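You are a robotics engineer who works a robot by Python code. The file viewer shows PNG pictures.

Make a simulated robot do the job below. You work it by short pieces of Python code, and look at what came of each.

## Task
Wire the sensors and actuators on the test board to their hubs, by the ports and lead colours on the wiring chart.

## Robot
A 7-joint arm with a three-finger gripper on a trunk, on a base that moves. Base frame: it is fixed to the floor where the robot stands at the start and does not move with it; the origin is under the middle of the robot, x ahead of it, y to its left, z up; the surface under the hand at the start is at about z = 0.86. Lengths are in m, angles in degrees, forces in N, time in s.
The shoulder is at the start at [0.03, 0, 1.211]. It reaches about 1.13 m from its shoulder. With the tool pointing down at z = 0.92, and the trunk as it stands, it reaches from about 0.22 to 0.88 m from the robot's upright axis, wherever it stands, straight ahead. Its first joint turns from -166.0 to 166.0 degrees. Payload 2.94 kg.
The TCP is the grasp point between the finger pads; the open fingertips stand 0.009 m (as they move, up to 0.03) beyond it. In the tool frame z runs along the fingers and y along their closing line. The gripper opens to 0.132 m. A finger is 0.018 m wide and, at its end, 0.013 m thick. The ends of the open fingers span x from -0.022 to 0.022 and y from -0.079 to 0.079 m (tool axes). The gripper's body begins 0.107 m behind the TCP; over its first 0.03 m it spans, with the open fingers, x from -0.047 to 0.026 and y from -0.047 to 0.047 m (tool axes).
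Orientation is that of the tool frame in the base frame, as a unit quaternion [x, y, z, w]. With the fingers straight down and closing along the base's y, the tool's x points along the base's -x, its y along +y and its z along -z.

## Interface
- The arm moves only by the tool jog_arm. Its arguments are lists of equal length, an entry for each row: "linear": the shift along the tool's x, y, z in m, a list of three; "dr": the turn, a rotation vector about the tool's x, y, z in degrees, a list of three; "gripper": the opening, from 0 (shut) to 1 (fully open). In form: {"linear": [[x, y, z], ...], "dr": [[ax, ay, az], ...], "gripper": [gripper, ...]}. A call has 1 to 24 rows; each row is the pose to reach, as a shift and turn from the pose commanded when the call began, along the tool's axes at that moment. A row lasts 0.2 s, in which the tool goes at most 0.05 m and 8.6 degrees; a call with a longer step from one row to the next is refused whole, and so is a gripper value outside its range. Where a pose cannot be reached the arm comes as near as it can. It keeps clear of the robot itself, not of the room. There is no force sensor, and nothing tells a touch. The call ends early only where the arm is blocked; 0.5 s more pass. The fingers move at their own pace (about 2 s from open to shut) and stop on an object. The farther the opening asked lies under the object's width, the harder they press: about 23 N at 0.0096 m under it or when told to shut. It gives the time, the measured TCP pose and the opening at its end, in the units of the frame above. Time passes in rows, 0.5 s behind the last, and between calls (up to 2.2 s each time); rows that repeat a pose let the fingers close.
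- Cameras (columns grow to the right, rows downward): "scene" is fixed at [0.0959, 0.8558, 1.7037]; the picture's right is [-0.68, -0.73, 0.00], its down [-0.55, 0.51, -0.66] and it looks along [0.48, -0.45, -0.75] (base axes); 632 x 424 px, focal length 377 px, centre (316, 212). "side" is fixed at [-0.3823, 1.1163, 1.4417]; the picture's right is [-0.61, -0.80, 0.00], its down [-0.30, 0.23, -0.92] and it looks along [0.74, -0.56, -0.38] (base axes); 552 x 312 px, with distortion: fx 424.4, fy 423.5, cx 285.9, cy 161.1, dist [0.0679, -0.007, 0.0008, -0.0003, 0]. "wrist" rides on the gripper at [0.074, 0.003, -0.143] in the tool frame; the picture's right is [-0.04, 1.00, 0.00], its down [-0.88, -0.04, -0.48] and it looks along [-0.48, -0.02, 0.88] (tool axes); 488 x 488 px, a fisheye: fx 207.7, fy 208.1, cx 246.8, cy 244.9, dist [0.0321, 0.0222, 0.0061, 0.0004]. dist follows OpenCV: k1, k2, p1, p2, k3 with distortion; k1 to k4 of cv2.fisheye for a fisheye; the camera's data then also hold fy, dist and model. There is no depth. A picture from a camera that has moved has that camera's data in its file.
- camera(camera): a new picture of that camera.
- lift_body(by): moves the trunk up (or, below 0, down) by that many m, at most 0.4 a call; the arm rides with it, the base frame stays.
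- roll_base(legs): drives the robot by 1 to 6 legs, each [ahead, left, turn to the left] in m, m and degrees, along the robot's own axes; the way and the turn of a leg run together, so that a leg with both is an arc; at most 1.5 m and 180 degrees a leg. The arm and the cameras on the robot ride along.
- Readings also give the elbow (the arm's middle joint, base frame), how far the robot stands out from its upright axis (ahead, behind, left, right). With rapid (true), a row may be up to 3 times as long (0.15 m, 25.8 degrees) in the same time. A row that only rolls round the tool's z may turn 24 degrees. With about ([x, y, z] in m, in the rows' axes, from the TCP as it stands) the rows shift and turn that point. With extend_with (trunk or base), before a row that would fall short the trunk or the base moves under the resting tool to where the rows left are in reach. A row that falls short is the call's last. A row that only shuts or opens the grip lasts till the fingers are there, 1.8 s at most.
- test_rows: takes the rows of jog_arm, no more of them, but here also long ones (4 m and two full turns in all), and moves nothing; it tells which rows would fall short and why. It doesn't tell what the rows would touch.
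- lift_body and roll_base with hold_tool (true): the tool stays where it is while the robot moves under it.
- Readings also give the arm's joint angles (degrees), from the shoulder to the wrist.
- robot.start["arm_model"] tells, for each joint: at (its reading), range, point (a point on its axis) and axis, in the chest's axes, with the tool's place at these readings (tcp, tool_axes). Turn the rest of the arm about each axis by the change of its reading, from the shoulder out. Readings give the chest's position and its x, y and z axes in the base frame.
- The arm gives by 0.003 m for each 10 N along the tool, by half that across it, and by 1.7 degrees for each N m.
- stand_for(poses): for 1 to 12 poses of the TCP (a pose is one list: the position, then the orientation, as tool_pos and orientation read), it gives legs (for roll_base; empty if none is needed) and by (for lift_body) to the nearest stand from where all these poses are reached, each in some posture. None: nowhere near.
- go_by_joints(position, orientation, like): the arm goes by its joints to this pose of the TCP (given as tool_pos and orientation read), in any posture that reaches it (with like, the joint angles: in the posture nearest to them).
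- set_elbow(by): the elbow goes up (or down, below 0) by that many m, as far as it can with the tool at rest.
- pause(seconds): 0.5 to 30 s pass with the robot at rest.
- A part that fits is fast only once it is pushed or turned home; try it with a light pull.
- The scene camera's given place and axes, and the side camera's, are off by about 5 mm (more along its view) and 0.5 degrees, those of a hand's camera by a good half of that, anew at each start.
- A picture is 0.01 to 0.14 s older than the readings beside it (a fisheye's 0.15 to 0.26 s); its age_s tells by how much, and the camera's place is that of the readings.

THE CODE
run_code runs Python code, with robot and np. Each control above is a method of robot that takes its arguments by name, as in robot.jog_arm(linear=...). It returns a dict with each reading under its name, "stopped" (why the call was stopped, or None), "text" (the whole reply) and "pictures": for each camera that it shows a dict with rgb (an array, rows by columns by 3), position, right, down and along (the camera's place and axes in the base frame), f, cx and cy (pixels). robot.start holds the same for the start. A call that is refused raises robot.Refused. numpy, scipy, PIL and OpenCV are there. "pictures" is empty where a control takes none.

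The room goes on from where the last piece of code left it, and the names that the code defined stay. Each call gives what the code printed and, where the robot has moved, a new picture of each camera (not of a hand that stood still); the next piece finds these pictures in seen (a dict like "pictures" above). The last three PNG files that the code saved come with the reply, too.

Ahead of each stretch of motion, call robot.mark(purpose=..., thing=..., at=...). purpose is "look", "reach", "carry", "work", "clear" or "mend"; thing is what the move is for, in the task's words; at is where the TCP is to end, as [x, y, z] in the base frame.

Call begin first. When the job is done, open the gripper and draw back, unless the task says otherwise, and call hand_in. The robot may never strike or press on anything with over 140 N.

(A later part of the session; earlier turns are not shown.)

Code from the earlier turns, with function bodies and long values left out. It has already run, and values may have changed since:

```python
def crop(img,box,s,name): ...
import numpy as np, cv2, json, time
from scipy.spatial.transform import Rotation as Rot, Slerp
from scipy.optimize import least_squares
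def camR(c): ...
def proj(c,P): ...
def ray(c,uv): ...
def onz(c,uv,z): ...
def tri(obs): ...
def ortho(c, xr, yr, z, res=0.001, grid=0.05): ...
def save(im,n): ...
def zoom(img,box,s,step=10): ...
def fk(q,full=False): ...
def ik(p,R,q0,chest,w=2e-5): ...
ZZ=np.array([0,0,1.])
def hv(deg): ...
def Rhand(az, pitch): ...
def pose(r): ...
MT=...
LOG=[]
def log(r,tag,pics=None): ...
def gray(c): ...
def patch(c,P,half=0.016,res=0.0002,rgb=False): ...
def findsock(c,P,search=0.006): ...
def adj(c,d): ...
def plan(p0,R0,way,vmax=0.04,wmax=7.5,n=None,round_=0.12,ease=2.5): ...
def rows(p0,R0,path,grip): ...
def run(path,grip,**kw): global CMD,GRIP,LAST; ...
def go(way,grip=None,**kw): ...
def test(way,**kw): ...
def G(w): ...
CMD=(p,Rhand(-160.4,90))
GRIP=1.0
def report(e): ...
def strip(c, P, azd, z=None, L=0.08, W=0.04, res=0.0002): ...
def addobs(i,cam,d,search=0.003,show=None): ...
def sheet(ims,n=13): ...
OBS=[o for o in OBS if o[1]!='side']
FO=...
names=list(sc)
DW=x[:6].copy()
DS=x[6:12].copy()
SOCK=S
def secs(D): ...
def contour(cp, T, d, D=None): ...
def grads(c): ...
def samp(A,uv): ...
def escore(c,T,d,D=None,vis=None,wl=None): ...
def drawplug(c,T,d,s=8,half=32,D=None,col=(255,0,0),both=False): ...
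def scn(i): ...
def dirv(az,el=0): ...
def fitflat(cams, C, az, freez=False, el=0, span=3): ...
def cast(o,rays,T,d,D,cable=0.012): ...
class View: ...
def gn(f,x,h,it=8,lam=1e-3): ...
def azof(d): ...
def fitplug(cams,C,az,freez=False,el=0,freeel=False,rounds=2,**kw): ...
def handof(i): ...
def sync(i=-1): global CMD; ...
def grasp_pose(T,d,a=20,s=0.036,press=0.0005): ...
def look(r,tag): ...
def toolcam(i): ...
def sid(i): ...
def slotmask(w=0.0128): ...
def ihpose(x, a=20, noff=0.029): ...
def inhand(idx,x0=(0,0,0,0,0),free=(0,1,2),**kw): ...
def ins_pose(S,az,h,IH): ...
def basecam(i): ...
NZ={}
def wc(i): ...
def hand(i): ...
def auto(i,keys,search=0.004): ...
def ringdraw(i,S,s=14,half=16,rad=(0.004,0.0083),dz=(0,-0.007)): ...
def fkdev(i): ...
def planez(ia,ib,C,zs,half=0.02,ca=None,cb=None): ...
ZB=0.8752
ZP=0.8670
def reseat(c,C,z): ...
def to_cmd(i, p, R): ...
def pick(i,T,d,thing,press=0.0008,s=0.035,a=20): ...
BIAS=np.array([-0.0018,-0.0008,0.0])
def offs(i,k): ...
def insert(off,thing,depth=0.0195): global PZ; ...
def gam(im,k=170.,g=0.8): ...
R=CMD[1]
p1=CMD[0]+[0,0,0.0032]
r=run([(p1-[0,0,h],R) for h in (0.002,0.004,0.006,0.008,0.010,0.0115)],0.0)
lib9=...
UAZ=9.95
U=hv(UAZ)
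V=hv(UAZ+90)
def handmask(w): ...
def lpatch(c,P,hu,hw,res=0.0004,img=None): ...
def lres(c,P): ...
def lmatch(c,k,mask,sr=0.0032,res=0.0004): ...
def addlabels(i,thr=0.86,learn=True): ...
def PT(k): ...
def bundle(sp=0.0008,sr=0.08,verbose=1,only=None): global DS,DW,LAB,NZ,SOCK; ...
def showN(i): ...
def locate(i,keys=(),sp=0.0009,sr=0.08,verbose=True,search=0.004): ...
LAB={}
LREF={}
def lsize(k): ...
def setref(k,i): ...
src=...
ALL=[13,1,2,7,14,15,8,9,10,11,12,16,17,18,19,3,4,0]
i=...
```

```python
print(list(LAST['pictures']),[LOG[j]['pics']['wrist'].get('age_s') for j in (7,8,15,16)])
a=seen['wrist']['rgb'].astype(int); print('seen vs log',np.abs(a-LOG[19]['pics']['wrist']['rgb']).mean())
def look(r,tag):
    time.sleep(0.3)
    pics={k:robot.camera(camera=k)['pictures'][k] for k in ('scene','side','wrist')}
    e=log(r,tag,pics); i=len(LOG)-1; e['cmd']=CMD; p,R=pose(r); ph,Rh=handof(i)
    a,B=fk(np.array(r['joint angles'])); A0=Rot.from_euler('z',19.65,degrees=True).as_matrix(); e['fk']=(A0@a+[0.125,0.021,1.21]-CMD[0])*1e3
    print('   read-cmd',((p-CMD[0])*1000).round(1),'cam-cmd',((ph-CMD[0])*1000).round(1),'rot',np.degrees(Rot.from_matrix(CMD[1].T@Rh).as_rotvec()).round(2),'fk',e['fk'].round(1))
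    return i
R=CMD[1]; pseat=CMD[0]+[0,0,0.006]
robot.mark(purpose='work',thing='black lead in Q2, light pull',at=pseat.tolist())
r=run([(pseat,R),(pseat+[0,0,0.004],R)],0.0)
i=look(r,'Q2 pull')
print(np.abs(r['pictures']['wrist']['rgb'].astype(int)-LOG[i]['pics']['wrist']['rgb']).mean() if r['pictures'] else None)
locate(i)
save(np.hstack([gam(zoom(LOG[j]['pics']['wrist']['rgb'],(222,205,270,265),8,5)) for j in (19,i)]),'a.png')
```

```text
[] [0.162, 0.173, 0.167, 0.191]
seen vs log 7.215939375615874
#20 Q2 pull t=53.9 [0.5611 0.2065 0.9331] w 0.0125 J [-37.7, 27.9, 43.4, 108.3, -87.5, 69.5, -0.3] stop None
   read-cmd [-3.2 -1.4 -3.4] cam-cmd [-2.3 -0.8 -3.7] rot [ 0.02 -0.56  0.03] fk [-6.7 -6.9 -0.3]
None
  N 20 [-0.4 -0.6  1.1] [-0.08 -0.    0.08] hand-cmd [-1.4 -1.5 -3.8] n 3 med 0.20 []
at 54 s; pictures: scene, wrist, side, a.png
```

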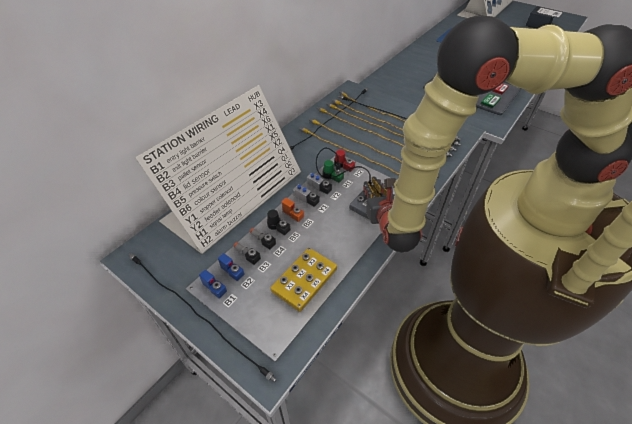

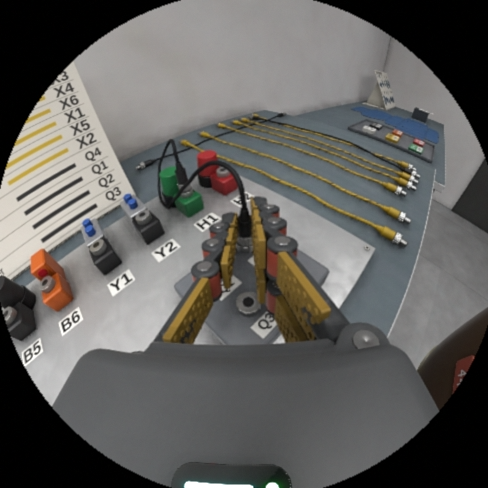

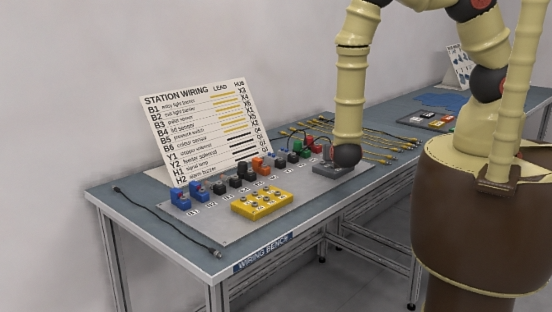

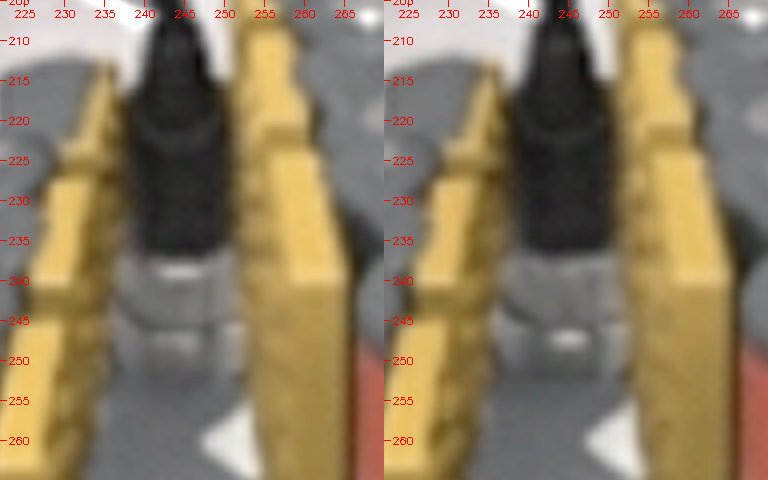

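```python
src4=open('lib4.py').read()
src4=src4.replace("t=np.arange(N)+0.5; v=np.minimum(1,np.minimum(t,N-t)/ease); return np.cumsum(v)/v.sum()",
 "t=np.arange(N)+0.5; v=np.minimum(1,t/ease)*(np.minimum(1,(N-t)/ease) if not tail else np.minimum(1,(N-t)/tail)**2.5); return np.cumsum(v)/v.sum()")
src4=src4.replace("round_=0.12,ease=2.5)","round_=0.12,ease=2.5,tail=4)").replace("N=n or int(np.ceil(a[-1]+min(ease,a[-1])))","N=n or int(np.ceil(a[-1]+(ease/2+tail*0.72 if tail else min(ease,a[-1]))))")
open('lib4.py','w').write(src4); exec(src4)
lib10=r'''
A=16.0; NOFF=0.0263
def ihpose(x,a=None,noff=None):
    # x: s at tool x=6.5 mm (mm), lateral (mm), yaw, pitch (deg), normal (mm)
    a=A if a is None else a; noff=NOFF if noff is None else noff
    ar=np.radians(a); Pg=np.array([0.0065,x[1]*1e-3,(noff+x[4]*1e-3-0.0065*np.sin(ar))/np.cos(ar)])
    d0=np.array([-np.cos(ar),0,np.sin(ar)]); Pg=Pg+d0*0.009
    ap=ar+np.radians(x[3]); yw=np.radians(x[2]); d=np.array([-np.cos(ap)*np.cos(yw),np.sin(yw),np.sin(ap)*np.cos(yw)])
    return Pg+d*(x[0]*1e-3-0.009),d
def grasp_pose(T,d,s=38.5,press=0.0015):
    R=Rhand(azof(d)+180,90+A); Tt,_=ihpose([s,0,0,0,-press*1e3]); return T-R@Tt,R
def ins_pose(S,az,h,IH):
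    T,d=IH; R=Rhand(az,A); v=R@d
    ax=np.cross(v,-ZZ); R=Rot.from_rotvec(ax/max(np.linalg.norm(ax),1e-9)*np.arcsin(np.linalg.norm(ax))).as_matrix()@R
    return S+[0,0,h]-R@T,R
def pick(i,T,d,thing,press=0.0015,s=38.5):
    pg,Rg=grasp_pose(T,d,s=s,press=press); pg,Rg=to_cmd(i,pg,Rg)
    robot.mark(purpose='reach',thing=thing,at=pg.tolist())
    path=plan(*CMD,[(pg+[0,0,0.016],Rg),(pg,Rg)],vmax=0.014,ease=1.5,tail=2)
    return run(path+[path[-1]],[GRIP]*len(path)+[0.0])
def release(thing,dz=-0.003,w=0.026):
    p,R=CMD; robot.mark(purpose='clear',thing=thing,at=(p-R[:,2]*0.035).tolist())
    return run([(p+[0,0,dz],R),(p+[0,0,dz],R)],[G(w)]*2)
def backoff(l=0.035,up=0.008): return (CMD[0]-CMD[1][:,2]*l+[0,0,up],CMD[1])
'''
open('lib10.py','w').write(lib10); exec(lib10)
T,d,s=fitplug([wc(2),wc(4),wc(12)],np.array([0.920,0.2165,ZP]),97.5,margin=4); print(T,azof(d),s)
print(fitplug([wc(20)],T-0.025*d,azof(d),margin=3))
pg,Rg=grasp_pose(T,d); hov=pg+[0,0,0.04]-BIAS
way=[backoff(),([0.57,0.20,1.07],-42,42),([0.80,0.17,1.08],-68,85),(hov+[-0.01,-0.003,0.04],azof(d)-180,104),(hov,Rg)]
print(test(way),len(plan(*CMD,way)))
r=release('black lead in Q2'); way[0]=backoff()
robot.mark(purpose='reach',thing='second black lead, left plug',at=pg.tolist())
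r=go(way,G(0.028),vmax=0.045)
i=look(r,'hover K2a')
locate(i,['H2'])
T,d,s=fitplug([wc(i)],T-0.025*d,azof(d),margin=4,rounds=3); print(T,azof(d),s)
save(drawplug(wc(i),T,d,8,30,both=True),'a.png')
```

```text
[0.917  0.2417 0.867 ] 97.21545861581707 3.687167767862554
(array([0.919 , 0.2422, 0.867 ]), array([-0.0684,  0.9977,  0.    ]), 3.9823775779180504)
every row is in reach 20
#21 hover K2a t=59.4 [0.9224 0.2047 0.9321] w 0.0281 J [12.4, 58.9, 5.3, 59.5, 19.1, 57.5, -100.7] stop None
   read-cmd [-1.2  0.8  0.3] cam-cmd [-1.9  2.   1.1] rot [-0.02 -0.09 -0.09] fk [-10.4  -2.3   5.4]
  N 21 [-0.6 -1.3  0.4] [-0.02  0.02  0.03] hand-cmd [-0.9  0.8 -0.5] n 1 med 0.03 []
[0.9225 0.2428 0.867 ] 96.56790853984708 3.3155153768087837
at 59 s; pictures: scene, wrist, side, a.png
```

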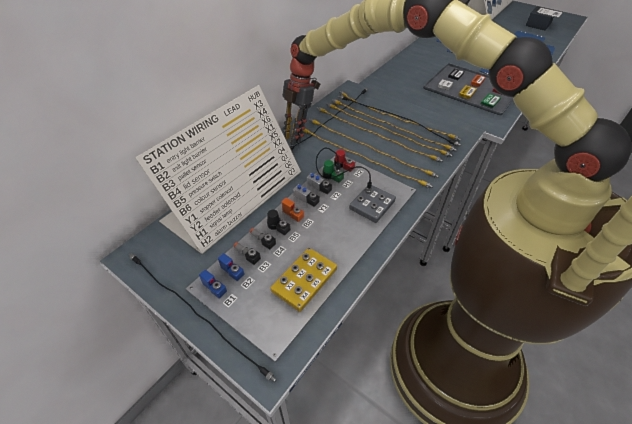

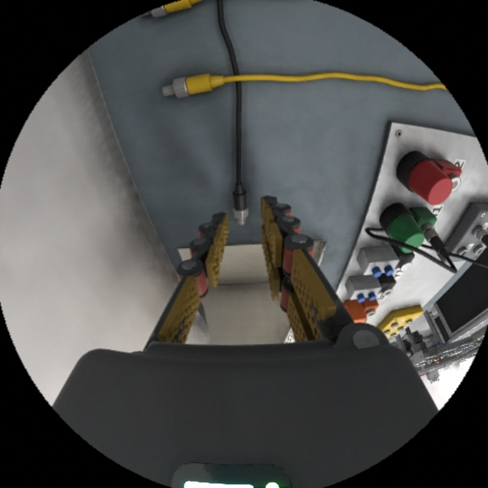

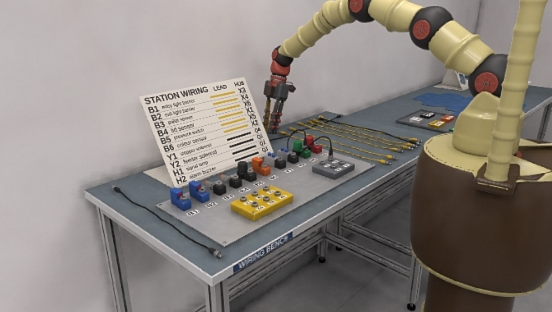

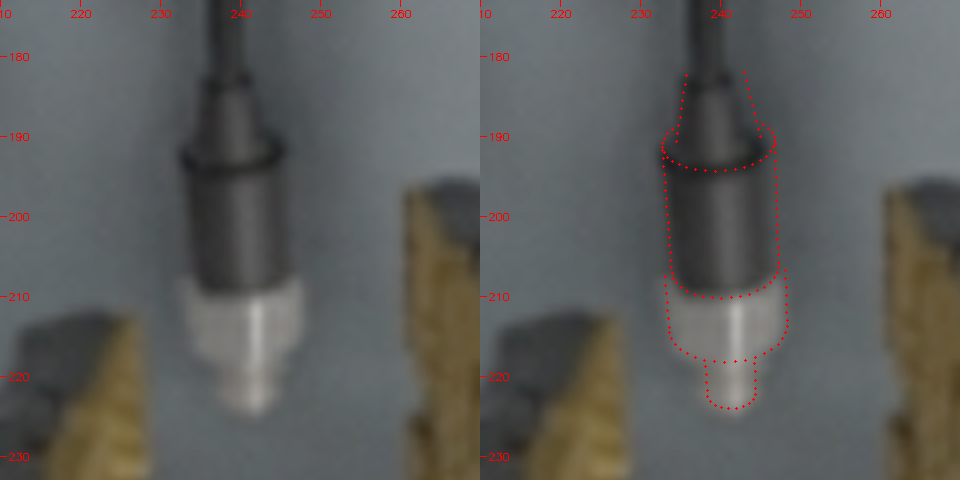

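```python
OBS[:]=[o for o in OBS if o[0]!=21]; NZ.pop(21,None)
T,d,s=fitplug([wc(21)],T-0.025*d,azof(d),margin=4,rounds=2); print(T,azof(d),s,(hand(21)[0]-CMD[0])*1e3)
r=pick(21,T,d,'second black lead, left plug')
i=look(r,'K2a closed')
x,s=inhand([i],[38.5,0,0,0,0]); print(x,s); IH=ihpose(x); XI=x
p,R=hand(i); print('low corner z',(p+R@[0.022,0,0.03])[2],'tip z',(p+R@IH[0])[2])
save(drawplug(toolcam(i),*IH,10,30,both=True),'a.png')
```

```text
[0.9221 0.2447 0.867 ] 96.4344746955338 3.2899815278307587 [-1.5815  1.3665  0.708 ]
#22 K2a closed t=61.8 [0.9248 0.2045 0.8935] w 0.0126 J [12.5, 62.7, 5.7, 56.8, 19.4, 56.2, -100.1] stop None
   read-cmd [-3.2 -0.2  2.4] cam-cmd [-2.5  0.3  0.8] rot [-0.33 -0.07  0.36] fk [-9.1 -3.7  7.4]
[36.9767 -0.1316 -1.6916  0.      0.    ] 3.4652575692377723
low corner z 0.8577593925671481 tip z 0.8664128966713277
at 62 s; pictures: scene, wrist, side, a.png
```

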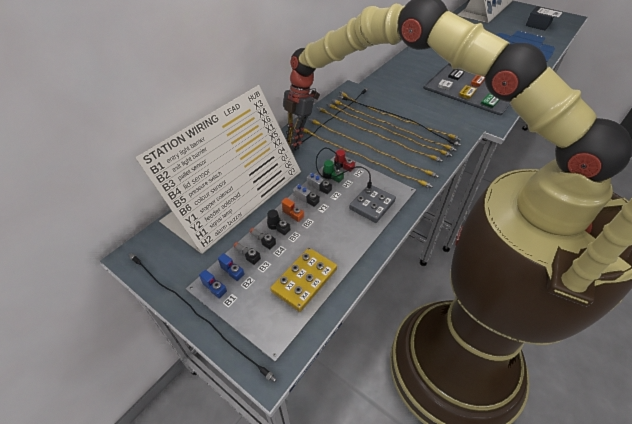

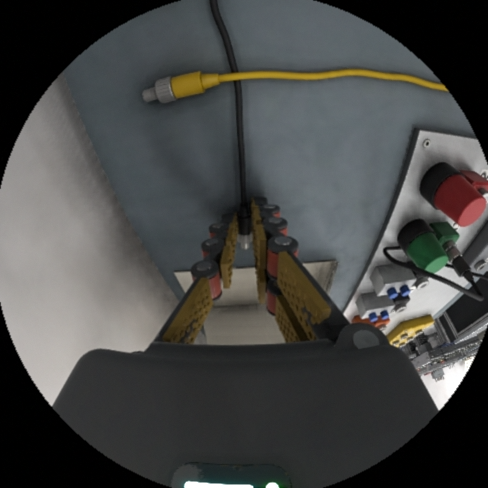

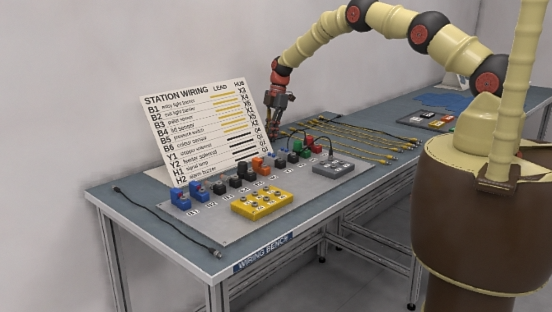

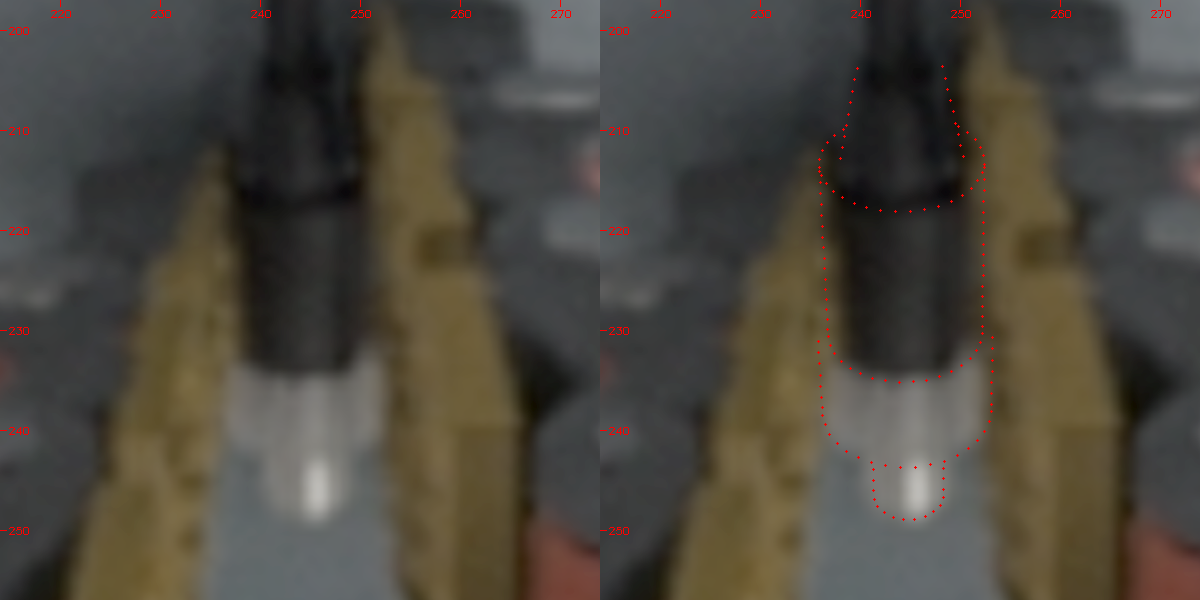

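```python
p0=CMD[0].copy()
wa=[(p0+[0,-0.003,0.05],-83.5,106),([0.915,0.11,1.11],-78,85),([0.91,-0.01,1.225],-68,62),([0.90,-0.15,1.31],-55,42),([0.84,-0.15,1.42],-45,30)]
wb=[([0.62,0.15,1.50],-28,24),([0.425,0.41,1.39],-14,20)]
ph,Rh=ins_pose(SOCK['Y2'],-5,0.013,IH); ph=ph-BIAS
wc_=[([0.428,0.405,1.29],-12,18),([0.51,0.355,1.245],-10,17),([0.62,0.295,1.10],-7,16),(ph+[-0.005,0.003,0.055],Rh),(ph,Rh)]
print(test(wa+wb+wc_),len(plan(*CMD,wa,vmax=0.04,tail=0,ease=3)))
robot.mark(purpose='carry',thing='second black lead to Y2',at=ph.tolist())
r=go(wa,0.0,n=24,ease=3,tail=0)
if not r.get('bad'):
    pa={k:robot.camera(camera=k)['pictures'][k] for k in ('scene',)}
    print(len(plan(*CMD,wb,vmax=0.043,ease=6,tail=0)))
    r=go(wb,0.0,vmax=0.043,ease=6,tail=0)
if not r.get('bad'):
    pb={k:robot.camera(camera=k)['pictures'][k] for k in ('scene',)}
    r=go(wc_,0.0,n=24,ease=4)
    i=look(r,'K2a over Y2')
    save(sheet(locate(i,['Y2','Y1','B6','B5']),4),'c.png')
    x,s=inhand([i],XI); print(x,s); off=offs(i,'Y2')
    save(drawplug(toolcam(i),*IH,8,32,both=True),'a.png')
    save(np.hstack([pa['scene']['rgb'][0:260,230:530],pb['scene']['rgb'][40:300,200:500]]),'b.png')
```

```text
every row is in reach 21
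23
#23 K2a over Y2 t=78.0 [0.6657 0.2697 0.9533] w 0.0126 J [-25.9, 22.5, 52.0, 104.1, -128.8, 73.1, -2.8] stop None
   read-cmd [-2.1 -0.5  0.1] cam-cmd [-1.7  1.  -1.1] rot [ 0.17 -0.38 -0.15] fk [-6.5 -4.6  0.6]
  N 23 [-0.2 -0.1  0.7] [ 0.   -0.04 -0.03] hand-cmd [-1.4  0.3 -0.9] n 8 med 0.08 []
[36.7877  0.0324 -1.1456  0.      0.    ] 4.590454571447373
tip - Y2 (mm) [ 0.24  1.1  11.99] axis [-0.005 -0.001 -1.   ]
at 78 s; pictures: scene, wrist, side, c.png, a.png, b.png
```

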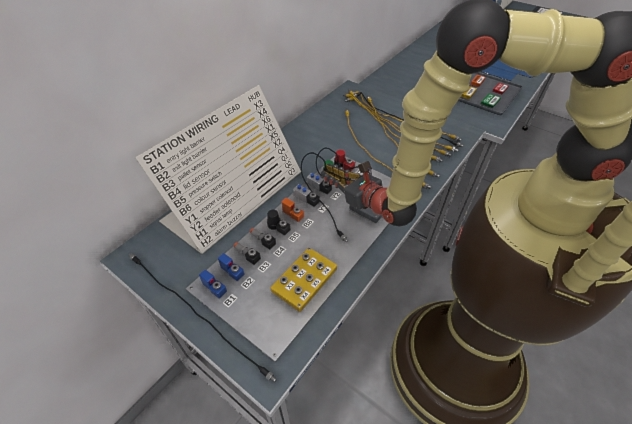

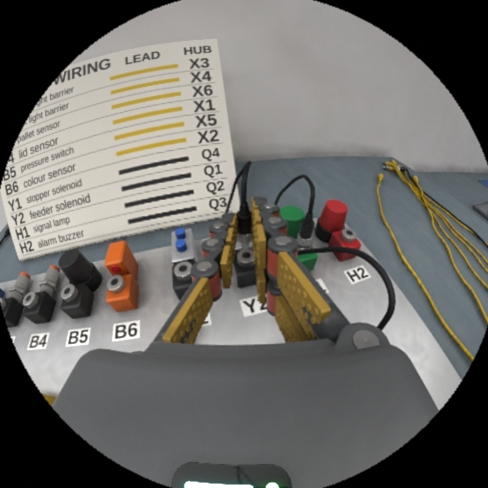

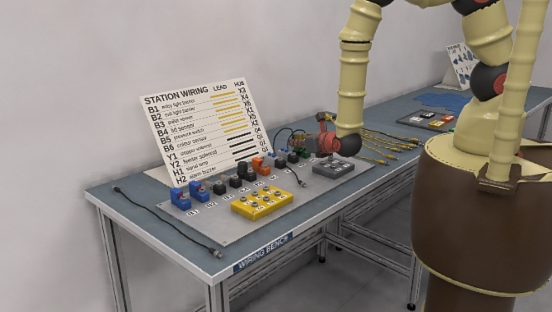

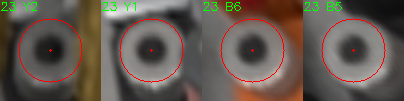

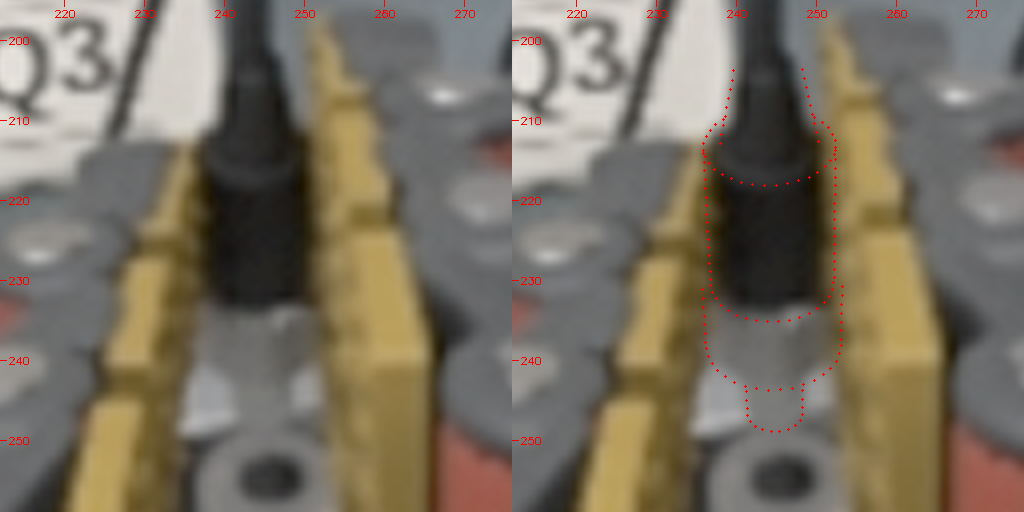

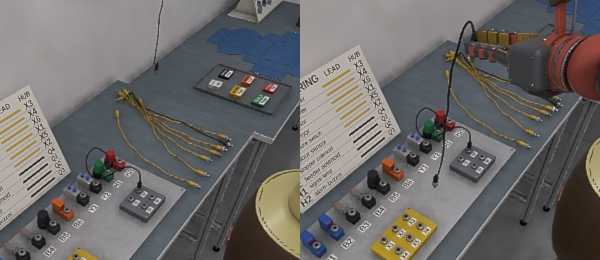

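```python
def dev(r):
    a,B=fk(np.array(r['joint angles'])); A0=Rot.from_euler('z',19.65,degrees=True).as_matrix()
    p,R=pose(r)
    return np.array([(A0@a+[0.125,0.021,1.21]-CMD[0])[2]*1e3,(p-CMD[0])[2]*1e3,np.degrees(Rot.from_matrix(CMD[1].T@A0@B).as_rotvec())[1]])
def insert(off,thing,depth=0.0185):
    global PZ,D0
    PZ=CMD[0]-off; R=CMD[1]; D0=dev(LAST)
    robot.mark(purpose='work',thing=thing,at=(PZ-[0,0,0.0115]).tolist())
    r=run([(PZ+[0,0,h],R) for h in (max(off[2]-0.004,0.006),0.003,0.0005,-0.002,-0.004)],0.0)
    d1=dev(r)-D0; print('entry lag (fk mm, read mm, pitch)',d1.round(2))
    if (2*d1[0]+d1[1])/3>2.2 or r.get('bad'): print('NOT ENTERED?'); return r,False
    r=run([(PZ+[0,0,-h],R) for h in np.linspace(0.004,depth,7)[1:]],0.0)
    print('push lag',(dev(r)-D0).round(2)); return r,True
def seatpic(ii,name='a.png'): save(np.hstack([gam(zoom(LOG[j]['pics']['wrist']['rgb'],(222,198,270,265),8,5)) for j in ii]),name)
IH=ihpose((x+XI)/2); off=offs(23,'Y2')
r,ok=insert(off,'second black lead into Y2')
i=look(r,'K2a home Y2'); locate(i,['B6','B5']); offs(i,'Y2'); seatpic([23,i])
```

```text
tip - Y2 (mm) [ 0.23  0.89 12.09] axis [-0.006 -0.006 -1.   ]
entry lag (fk mm, read mm, pitch) [-3.94  0.69  0.16]
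push lag [1.62 7.69 0.99]
#24 K2a home Y2 t=80.9 [0.6653 0.2691 0.9304] w 0.0126 J [-25.9, 27.5, 52.9, 100.6, -129.2, 75.6, -0.9] stop None
   read-cmd [-2.3 -0.2  7.8] cam-cmd [-1.4  0.2  7.4] rot [-0.08  0.87  0.04] fk [-4.2 -3.5  2.2]
  N 24 [-0.3  0.   0.6] [ 0.02 -0.02  0.01] hand-cmd [-1.4  0.1  7.1] n 5 med 0.08 []
tip - Y2 (mm) [ 0.73 -0.23 -9.94] axis [ 0.015 -0.007 -1.   ]
at 81 s; pictures: scene, wrist, side, a.png
```

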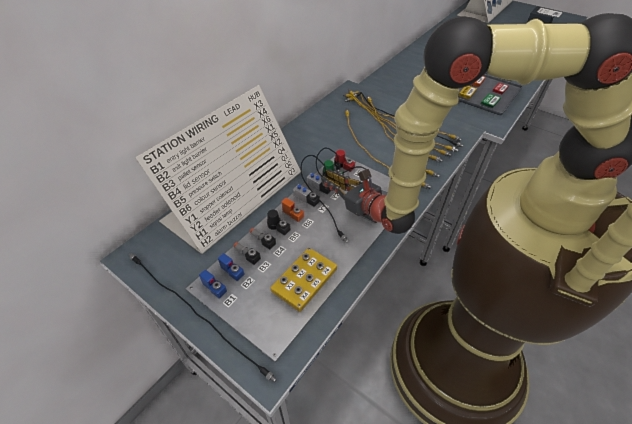

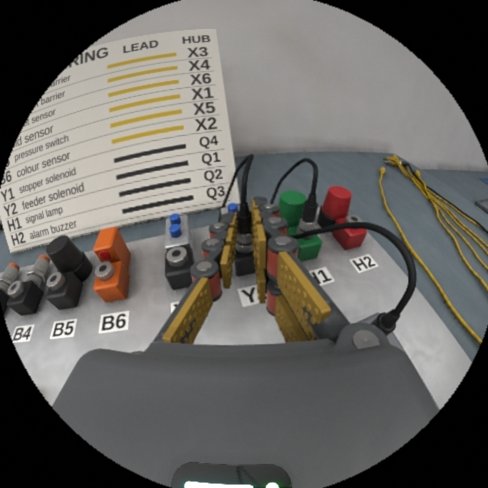

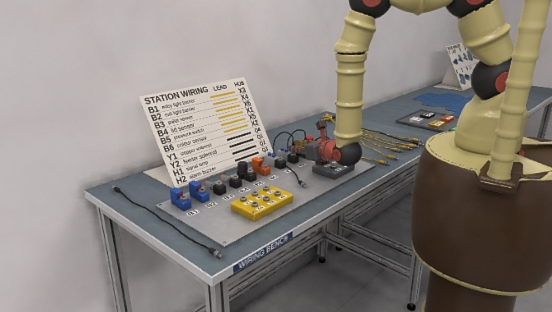

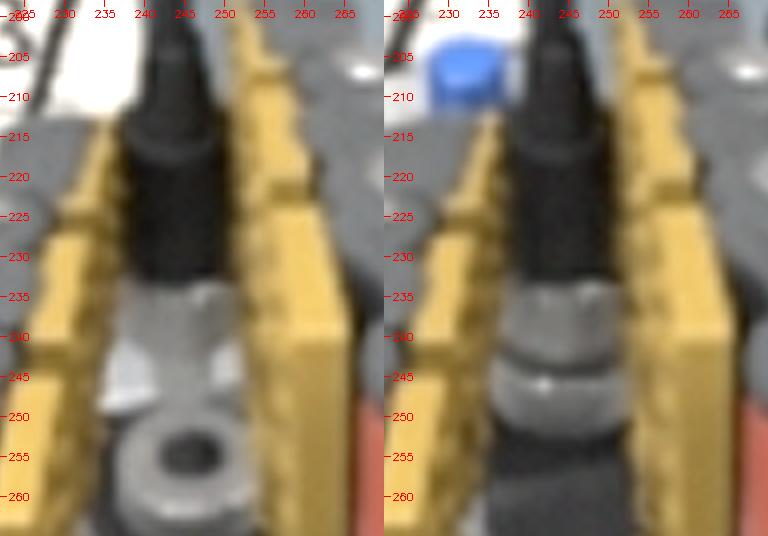

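```python
def dev(r):
    a,B=fk(np.array(r['joint angles'])); A0=Rot.from_euler('z',19.65,degrees=True).as_matrix()
    p,R=pose(r)
    return np.array([(a[2]+0.935-r['trunk travel left (down, up)'][0]-CMD[0][2])*1e3,(p-CMD[0])[2]*1e3,np.degrees(Rot.from_matrix(CMD[1].T@A0@B).as_rotvec())[1]])
print([(LOG[j]['r']['trunk travel left (down, up)'],LOG[j]['r']['chest position'][2]) for j in (15,16,19,21,22,23,24)])
R=CMD[1]; pn=PZ-[0,0,0.010]; p1=pn+[0,0,0.004]+R[:,2]*0.0015
robot.mark(purpose='mend',thing='second black lead in Y2, grip anew',at=p1.tolist())
r=run([(pn,R),(pn,R),(p1,R),(p1,R)],[0,G(0.02),G(0.02),G(0.02)])
i=look(r,'Y2 open')
r=run([(p1,R)]+[(p1-[0,0,h],R) for h in (0.003,0.006,0.008)],0.0)
j=look(r,'Y2 pressed'); locate(i,['B6','B5']); locate(j,['B6','B5']); seatpic([24,i,j])
```

```text
[([-0.275, 0.265], 1.2133), ([-0.275, 0.265], 1.2127), ([-0.275, 0.265], 1.2126), ([-0.275, 0.265], 1.2123), ([-0.275, 0.265], 1.2128), ([-0.277, 0.263], 1.2147), ([-0.284, 0.256], 1.2191)]
#25 Y2 open t=82.3 [0.6665 0.269  0.9346] w 0.02 J [-25.7, 25.8, 52.5, 102.1, -129.4, 74.1, -1.2] stop None
   read-cmd [-2.5 -0.2 -0.1] cam-cmd [-1.2  0.8 -0.2] rot [-0.03 -0.37 -0.01] fk [-7.2 -4.7 -3.2]
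#26 Y2 pressed t=83.9 [0.6668 0.2684 0.9329] w 0.0128 J [-25.9, 27.0, 52.8, 101.0, -129.1, 75.4, -1.0] stop None
   read-cmd [-2.2 -0.8  6.2] cam-cmd [-1.1  1.8  4.7] rot [-0.17  0.78 -0.04] fk [-5.9 -3.8  1.2]
  N 25 [0.8 0.4 0.4] [0.01 0.01 0.06] hand-cmd [-1.9 -0.5 -0.8] n 5 med 0.05 []
  N 26 [ 0.6 -1.  -1.2] [ 0.02  0.01 -0.05] hand-cmd [-2.  -0.1  7. ] n 5 med 0.10 []
at 84 s; pictures: scene, wrist, side, a.png
```

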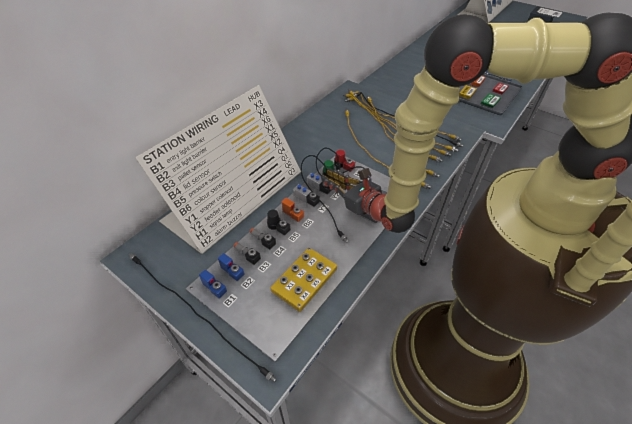

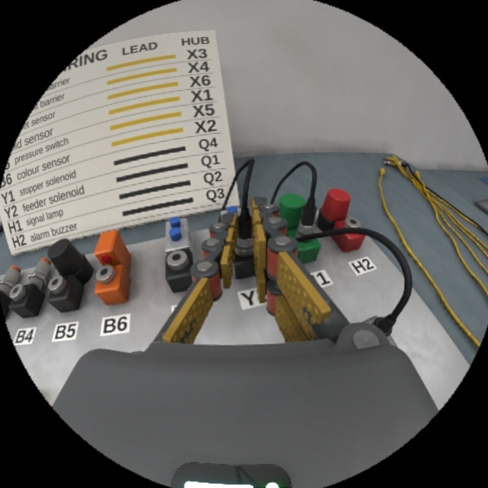

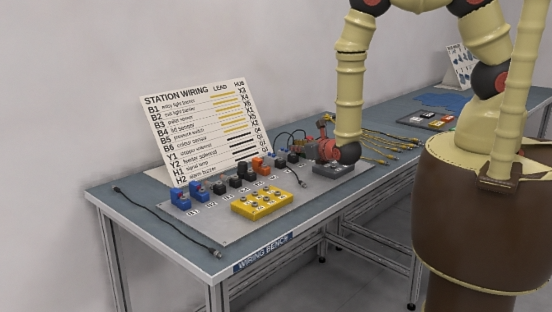

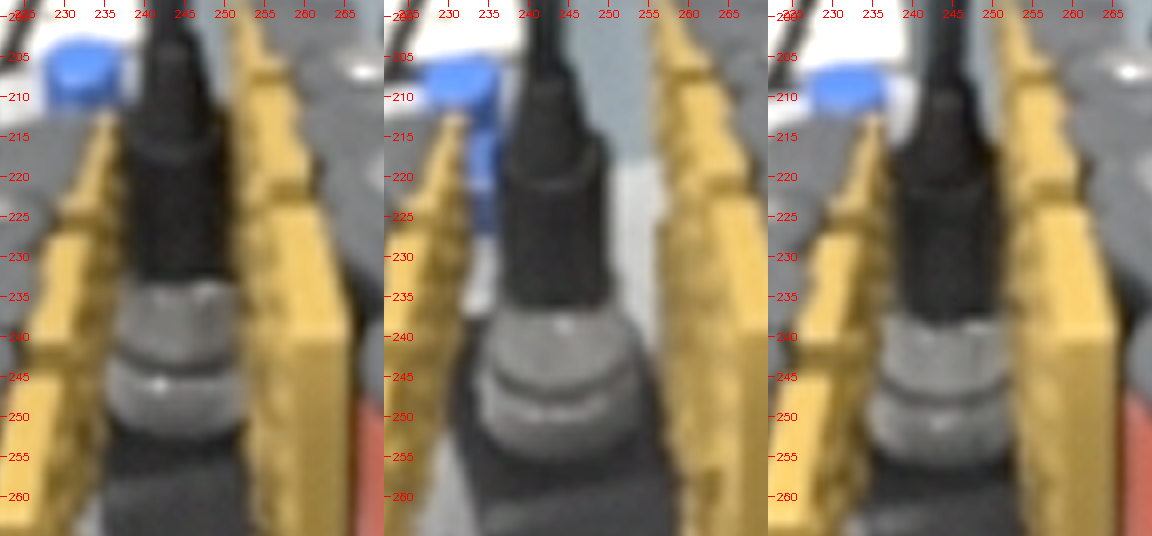

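```python
def pull(thing,lag=0.007,amount=0.004):
    p,R=CMD; pn=p+[0,0,lag]; robot.mark(purpose='work',thing=thing+', light pull',at=pn.tolist())
    r=run([(pn,R),(pn+[0,0,amount],R)],0.0); d=dev(r)-D0; print('pull lag',d.round(2)); return (d[0]+d[1])/2<-1.5 or d[2]<-0.35
def guess(i,uv0,uv1,z,cam='scene'):
    c=scn(i) if cam=='scene' else wc(i); a,b=onz(c,np.array([uv0,uv1],float),z); az=azof(a-b)
    T,d,s=fitplug([c],a-0.025*hv(az),az,margin=3,rounds=3); print('plug',T,round(azof(d),1),round(s,1)); return T,d
D0=dev(LOG[23]['r']); pc=CMD; CMD=LOG[23]['cmd']; D0=dev(LOG[23]['r']); CMD=pc
print('lag now',dev(LAST)-D0)
T,d=guess(26,(347.5,242.5),(339,231.5),ZB)
save(drawplug(scn(26),T,d,10,20,both=True),'a.png')
pg,Rg=grasp_pose(T,d); hov=pg+[0,0,0.04]-BIAS; azp=azof(d)-180
def tohover(mid): return [backoff()]+mid+[(hov+[0,0,0.04]-d*0.01,azp,98),(hov,Rg)]
mid=[([0.59,0.28,1.03],-10,45)]
print(azp,test(tohover(mid)))
```

```text
lag now [7.5976 6.1005 0.9103]
plug [0.5012 0.3688 0.8752] 165.3 3.8
-14.740634532441078 every row is in reach
at 84 s; pictures: scene, wrist, side, a.png
```

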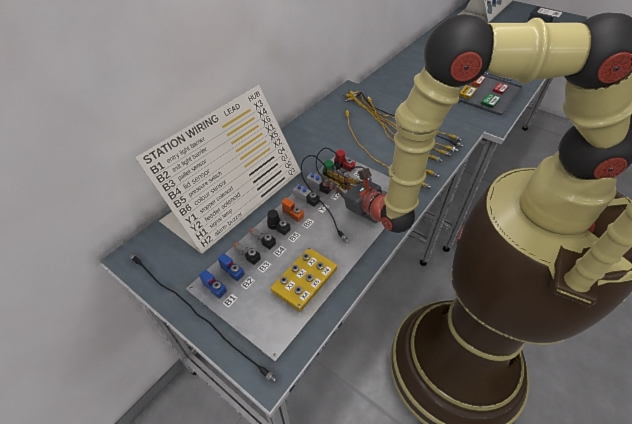

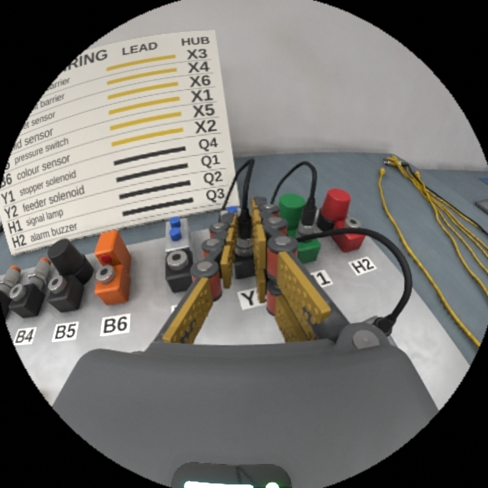

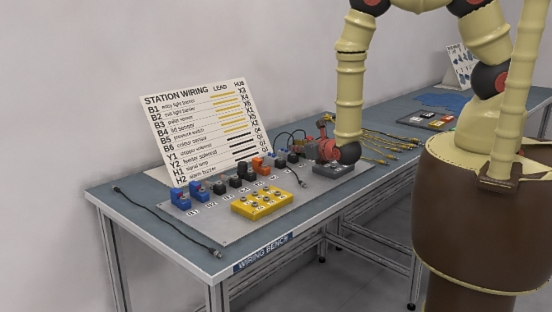

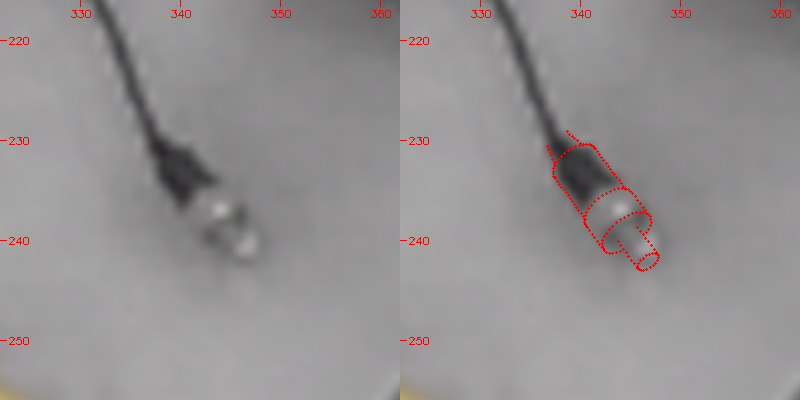

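```python
if pull('second black lead in Y2'):
    release('second black lead in Y2')
    robot.mark(purpose='reach',thing='second black lead, free plug',at=pg.tolist())
    r=go(tohover(mid),G(0.028))
    i=look(r,'hover K2b'); locate(i,['Q1','Q3','Q4','Y1','B6','B5'])
    T,d,s=fitplug([wc(i)],T-0.025*d,azof(d),margin=4,rounds=3); print(T,azof(d),s)
    save(drawplug(wc(i),T,d,8,28,both=True),'a.png')
    save(ortho(scn(i),(0.42,1.1),(-0.4,0.3),0.865,res=0.0008),'b.png')
```

```text
pull lag [-0.18 -4.6  -0.33]
#27 hover K2b t=89.3 [0.5381 0.3581 0.941 ] w 0.0282 J [-14.3, 37.7, 1.6, 111.9, 18.4, 40.8, -146.7] stop None
   read-cmd [-2.4 -1.6  1. ] cam-cmd [-3.2  0.1  1.7] rot [-0.14 -0.1   0.04] fk [-8.1 -5.7 -3.2]
  N 27 [-0.2 -1.2 -0.8] [-0.04 -0.09  0.01] hand-cmd [-1.4 -1.2  1. ] n 14 med 0.13 []
[0.502  0.3677 0.8752] 166.5936137154301 5.032332048929232
at 89 s; pictures: scene, wrist, side, a.png, b.png
```

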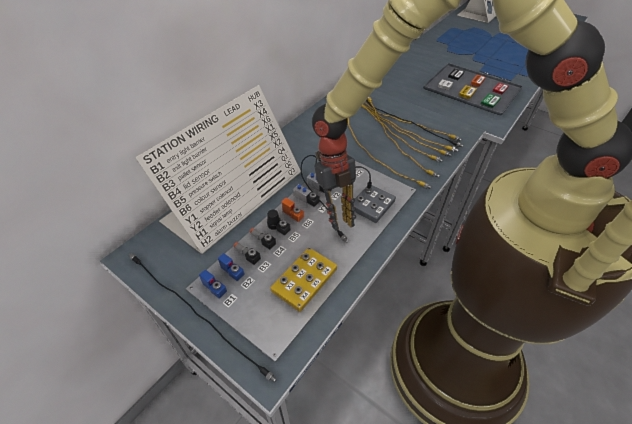

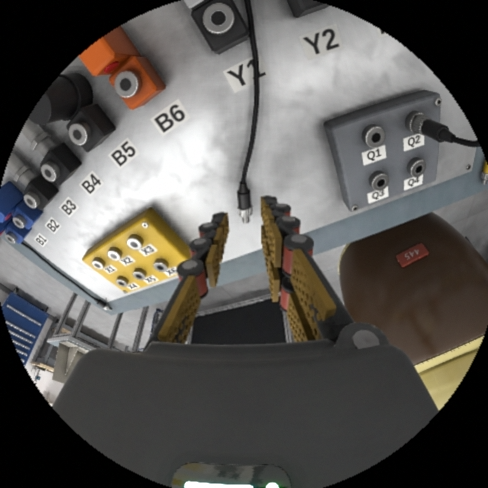

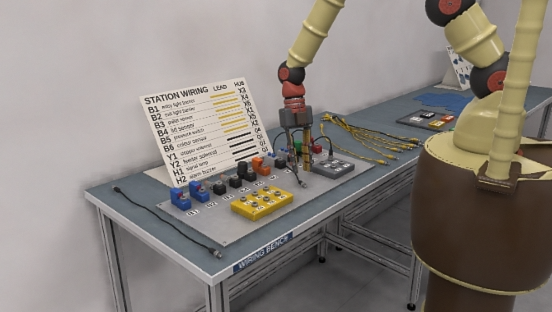

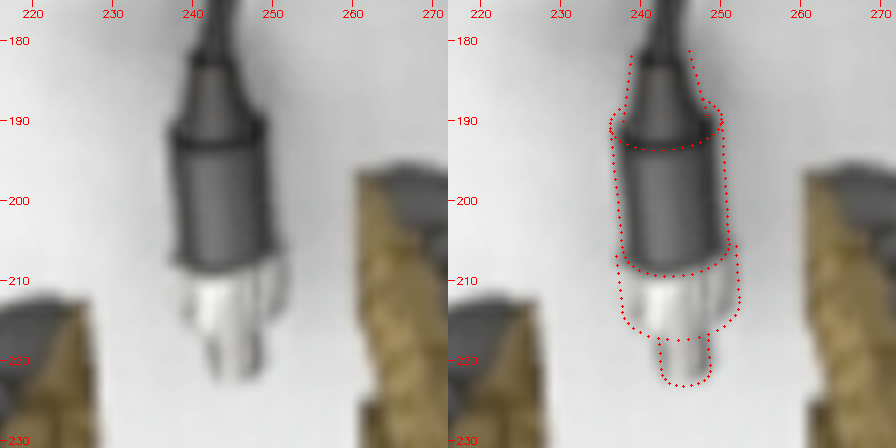

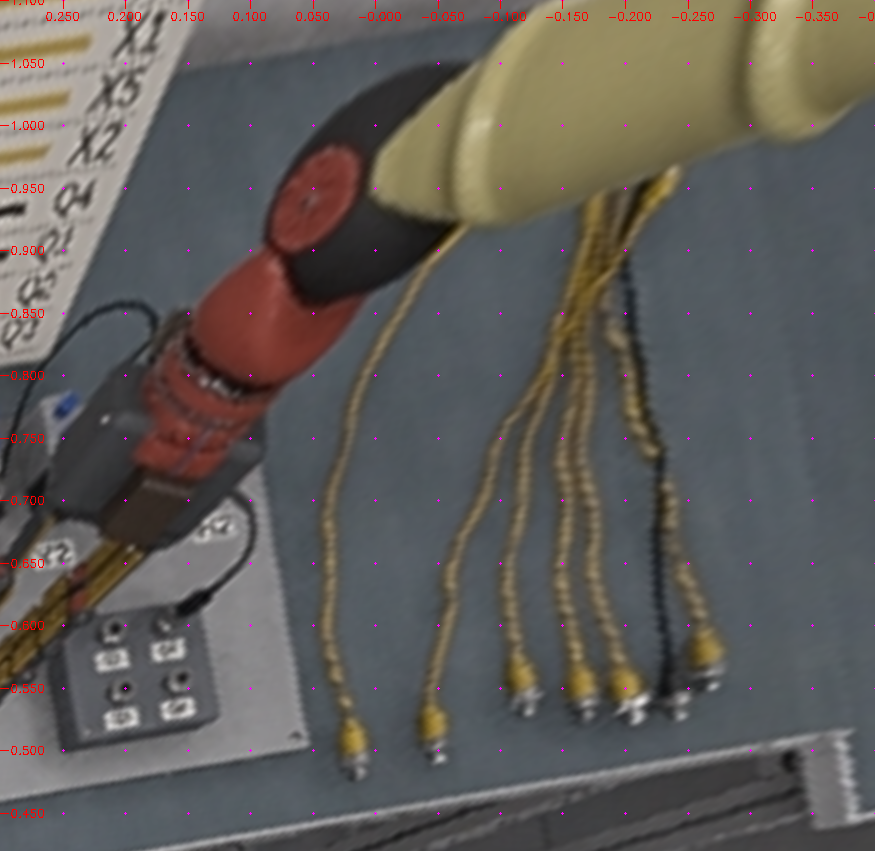

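```python
bundle(verbose=1)
T,d,s=fitplug([wc(27)],T-0.025*d,azof(d),margin=4,rounds=2)
print(fitplug([wc(27),scn(27),scn(26)],T-0.025*d,azof(d),freez=True,freeel=True,margin=3))
r=pick(27,T,d,'second black lead, free plug',s=39.5)
i=look(r,'K2b closed'); locate(i,['Q1','Q3','Q4','B6','B5'])
def grasped(i,zp):
    global IH,XI
    x,s=inhand([i],[38.5,0,0,0,0]); IH=ihpose(x); XI=x
    p,R=hand(i); print('in hand',x.round(2),round(s,1),'low corner z %.4f tip z-plane %.1f mm'%((p+R@[0.022,0,0.03])[2],((p+R@IH[0])[2]-zp)*1e3))
    save(drawplug(toolcam(i),*IH,8,30,both=True),'a.png')
grasped(i,ZB)
```

```text
rms 0.50 dW [1.74 2.58 4.56] [ 0.52 -0.16  0.07] sd [0.19 0.23 0.35] tips [0.0086 0.0301 0.0006] z [0.9005 0.9025 0.8929 0.8686]
  N 27 [-0.3 -0.9 -0.5] [-0.04 -0.07  0.01] hand-cmd [-1.7 -1.   1. ] n 14 med 0.07 []
(array([0.5014, 0.3681, 0.8738]), array([-0.9716,  0.2342, -0.0332]), 4.774665153032659)
#28 K2b closed t=91.7 [0.5389 0.3561 0.9008] w 0.0132 J [-14.6, 41.5, 3.3, 109.7, 18.5, 37.9, -147.7] stop None
   read-cmd [-3.2 -3.6  1.8] cam-cmd [-2.2 -1.3  2.7] rot [-0.6   0.16  0.44] fk [-7.3 -4.7 -2.2]
  N 28 [-1.   0.2  0.1] [-0.02 -0.11 -0.  ] hand-cmd [-2.7 -1.8  2.4] n 12 med 0.11 [('Q3', 0.9)]
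in hand [38.68 -0.3  -0.02  0.    0.  ] 4.6 low corner z 0.8665 tip z-plane -0.3 mm
at 92 s; pictures: scene, wrist, side, a.png
```

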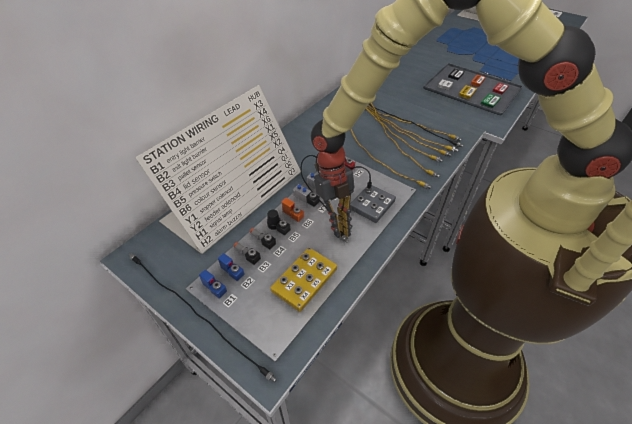

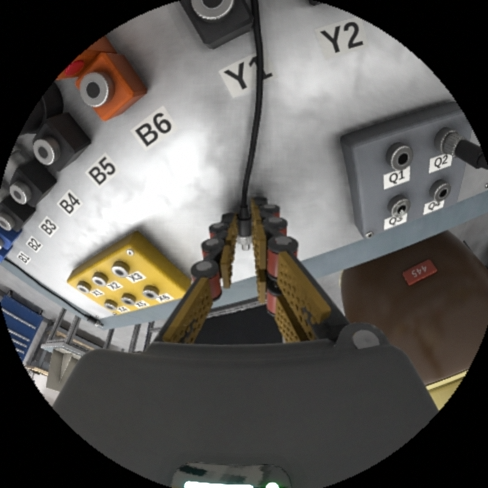

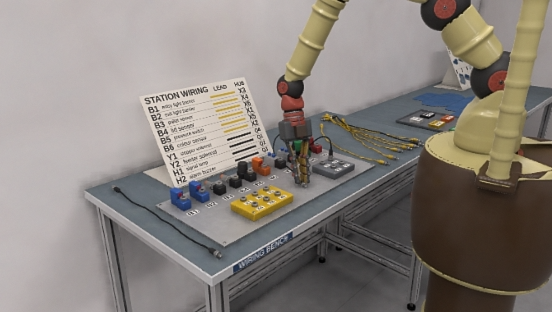

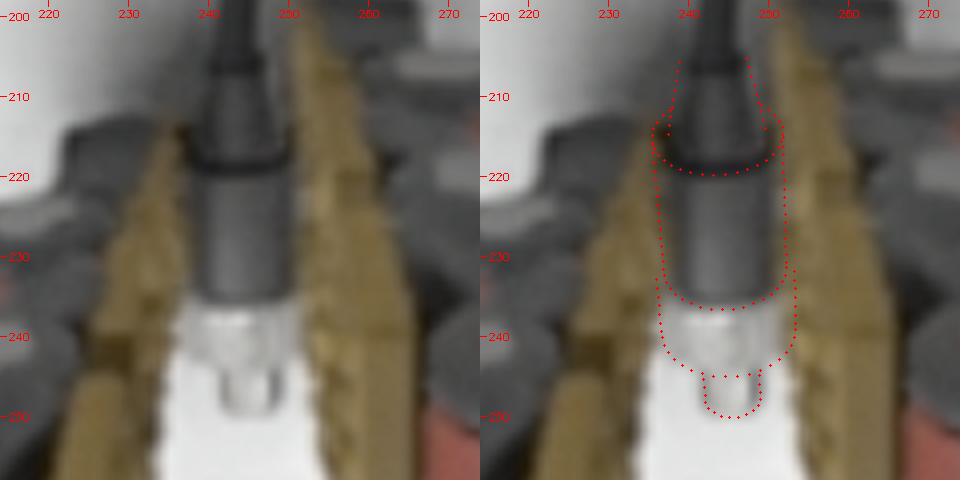

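```python
BIAS=np.array([-0.0015,-0.0008,-0.0005])
def over(k,az,pre,thing,keys,n=None,h=0.013,vmax=0.035):
    global off,XI,IH
    ph,Rh=ins_pose(SOCK[k],az,h,IH); ph=ph-BIAS
    way=pre+[(ph+[0,0,0.05]-hv(az)*0.004,Rh),(ph,Rh)]
    robot.mark(purpose='carry',thing=thing+' to '+k,at=ph.tolist())
    r=go(way,0.0,vmax=vmax,n=n,ease=3)
    i=look(r,'over '+k)
    ims=locate(i,[k]+keys)
    x,s=inhand([i],XI); print('in hand now',x.round(2),round(s,1))
    IH=ihpose(x); XI2=x; off=offs(i,k)
    im=drawplug(toolcam(i),*IH,8,34,both=True); sh=sheet(ims,10)
    save(np.vstack([im,np.pad(sh,((0,0),(0,im.shape[1]-sh.shape[1]),(0,0)))]),'a.png')
    return i
p0=CMD[0].copy()
pre=[(p0+[0.003,-0.002,0.05],-14,104),([0.53,0.31,1.10],-20,62),([0.515,0.235,1.10],-25,24)]
i=over('Q1',-25,pre,'second black lead',['Q3','Y1','B6','B5'])
```

```text
#29 over Q1 t=96.0 [0.5507 0.2473 0.9538] w 0.0132 J [-43.4, 37.0, 31.7, 116.9, -93.5, 74.1, 5.7] stop None
   read-cmd [-2.7  0.   0.4] cam-cmd [-2.1  0.8  0.9] rot [-0.2  -0.21 -0.18] fk [-7.4 -6.3 -9.1]
  N 29 [ 0.6 -1.2 -1.3] [-0.02 -0.    0.01] hand-cmd [-2.8 -0.1  2.4] n 9 med 0.08 [('Q3', 3.1)]
in hand now [38.57 -0.52  0.34  0.    0.  ] 4.3
tip - Q1 (mm) [-1.44  0.53 15.96] axis [-0.007 -0.009 -1.   ]
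at 96 s; pictures: scene, wrist, side, a.png
```

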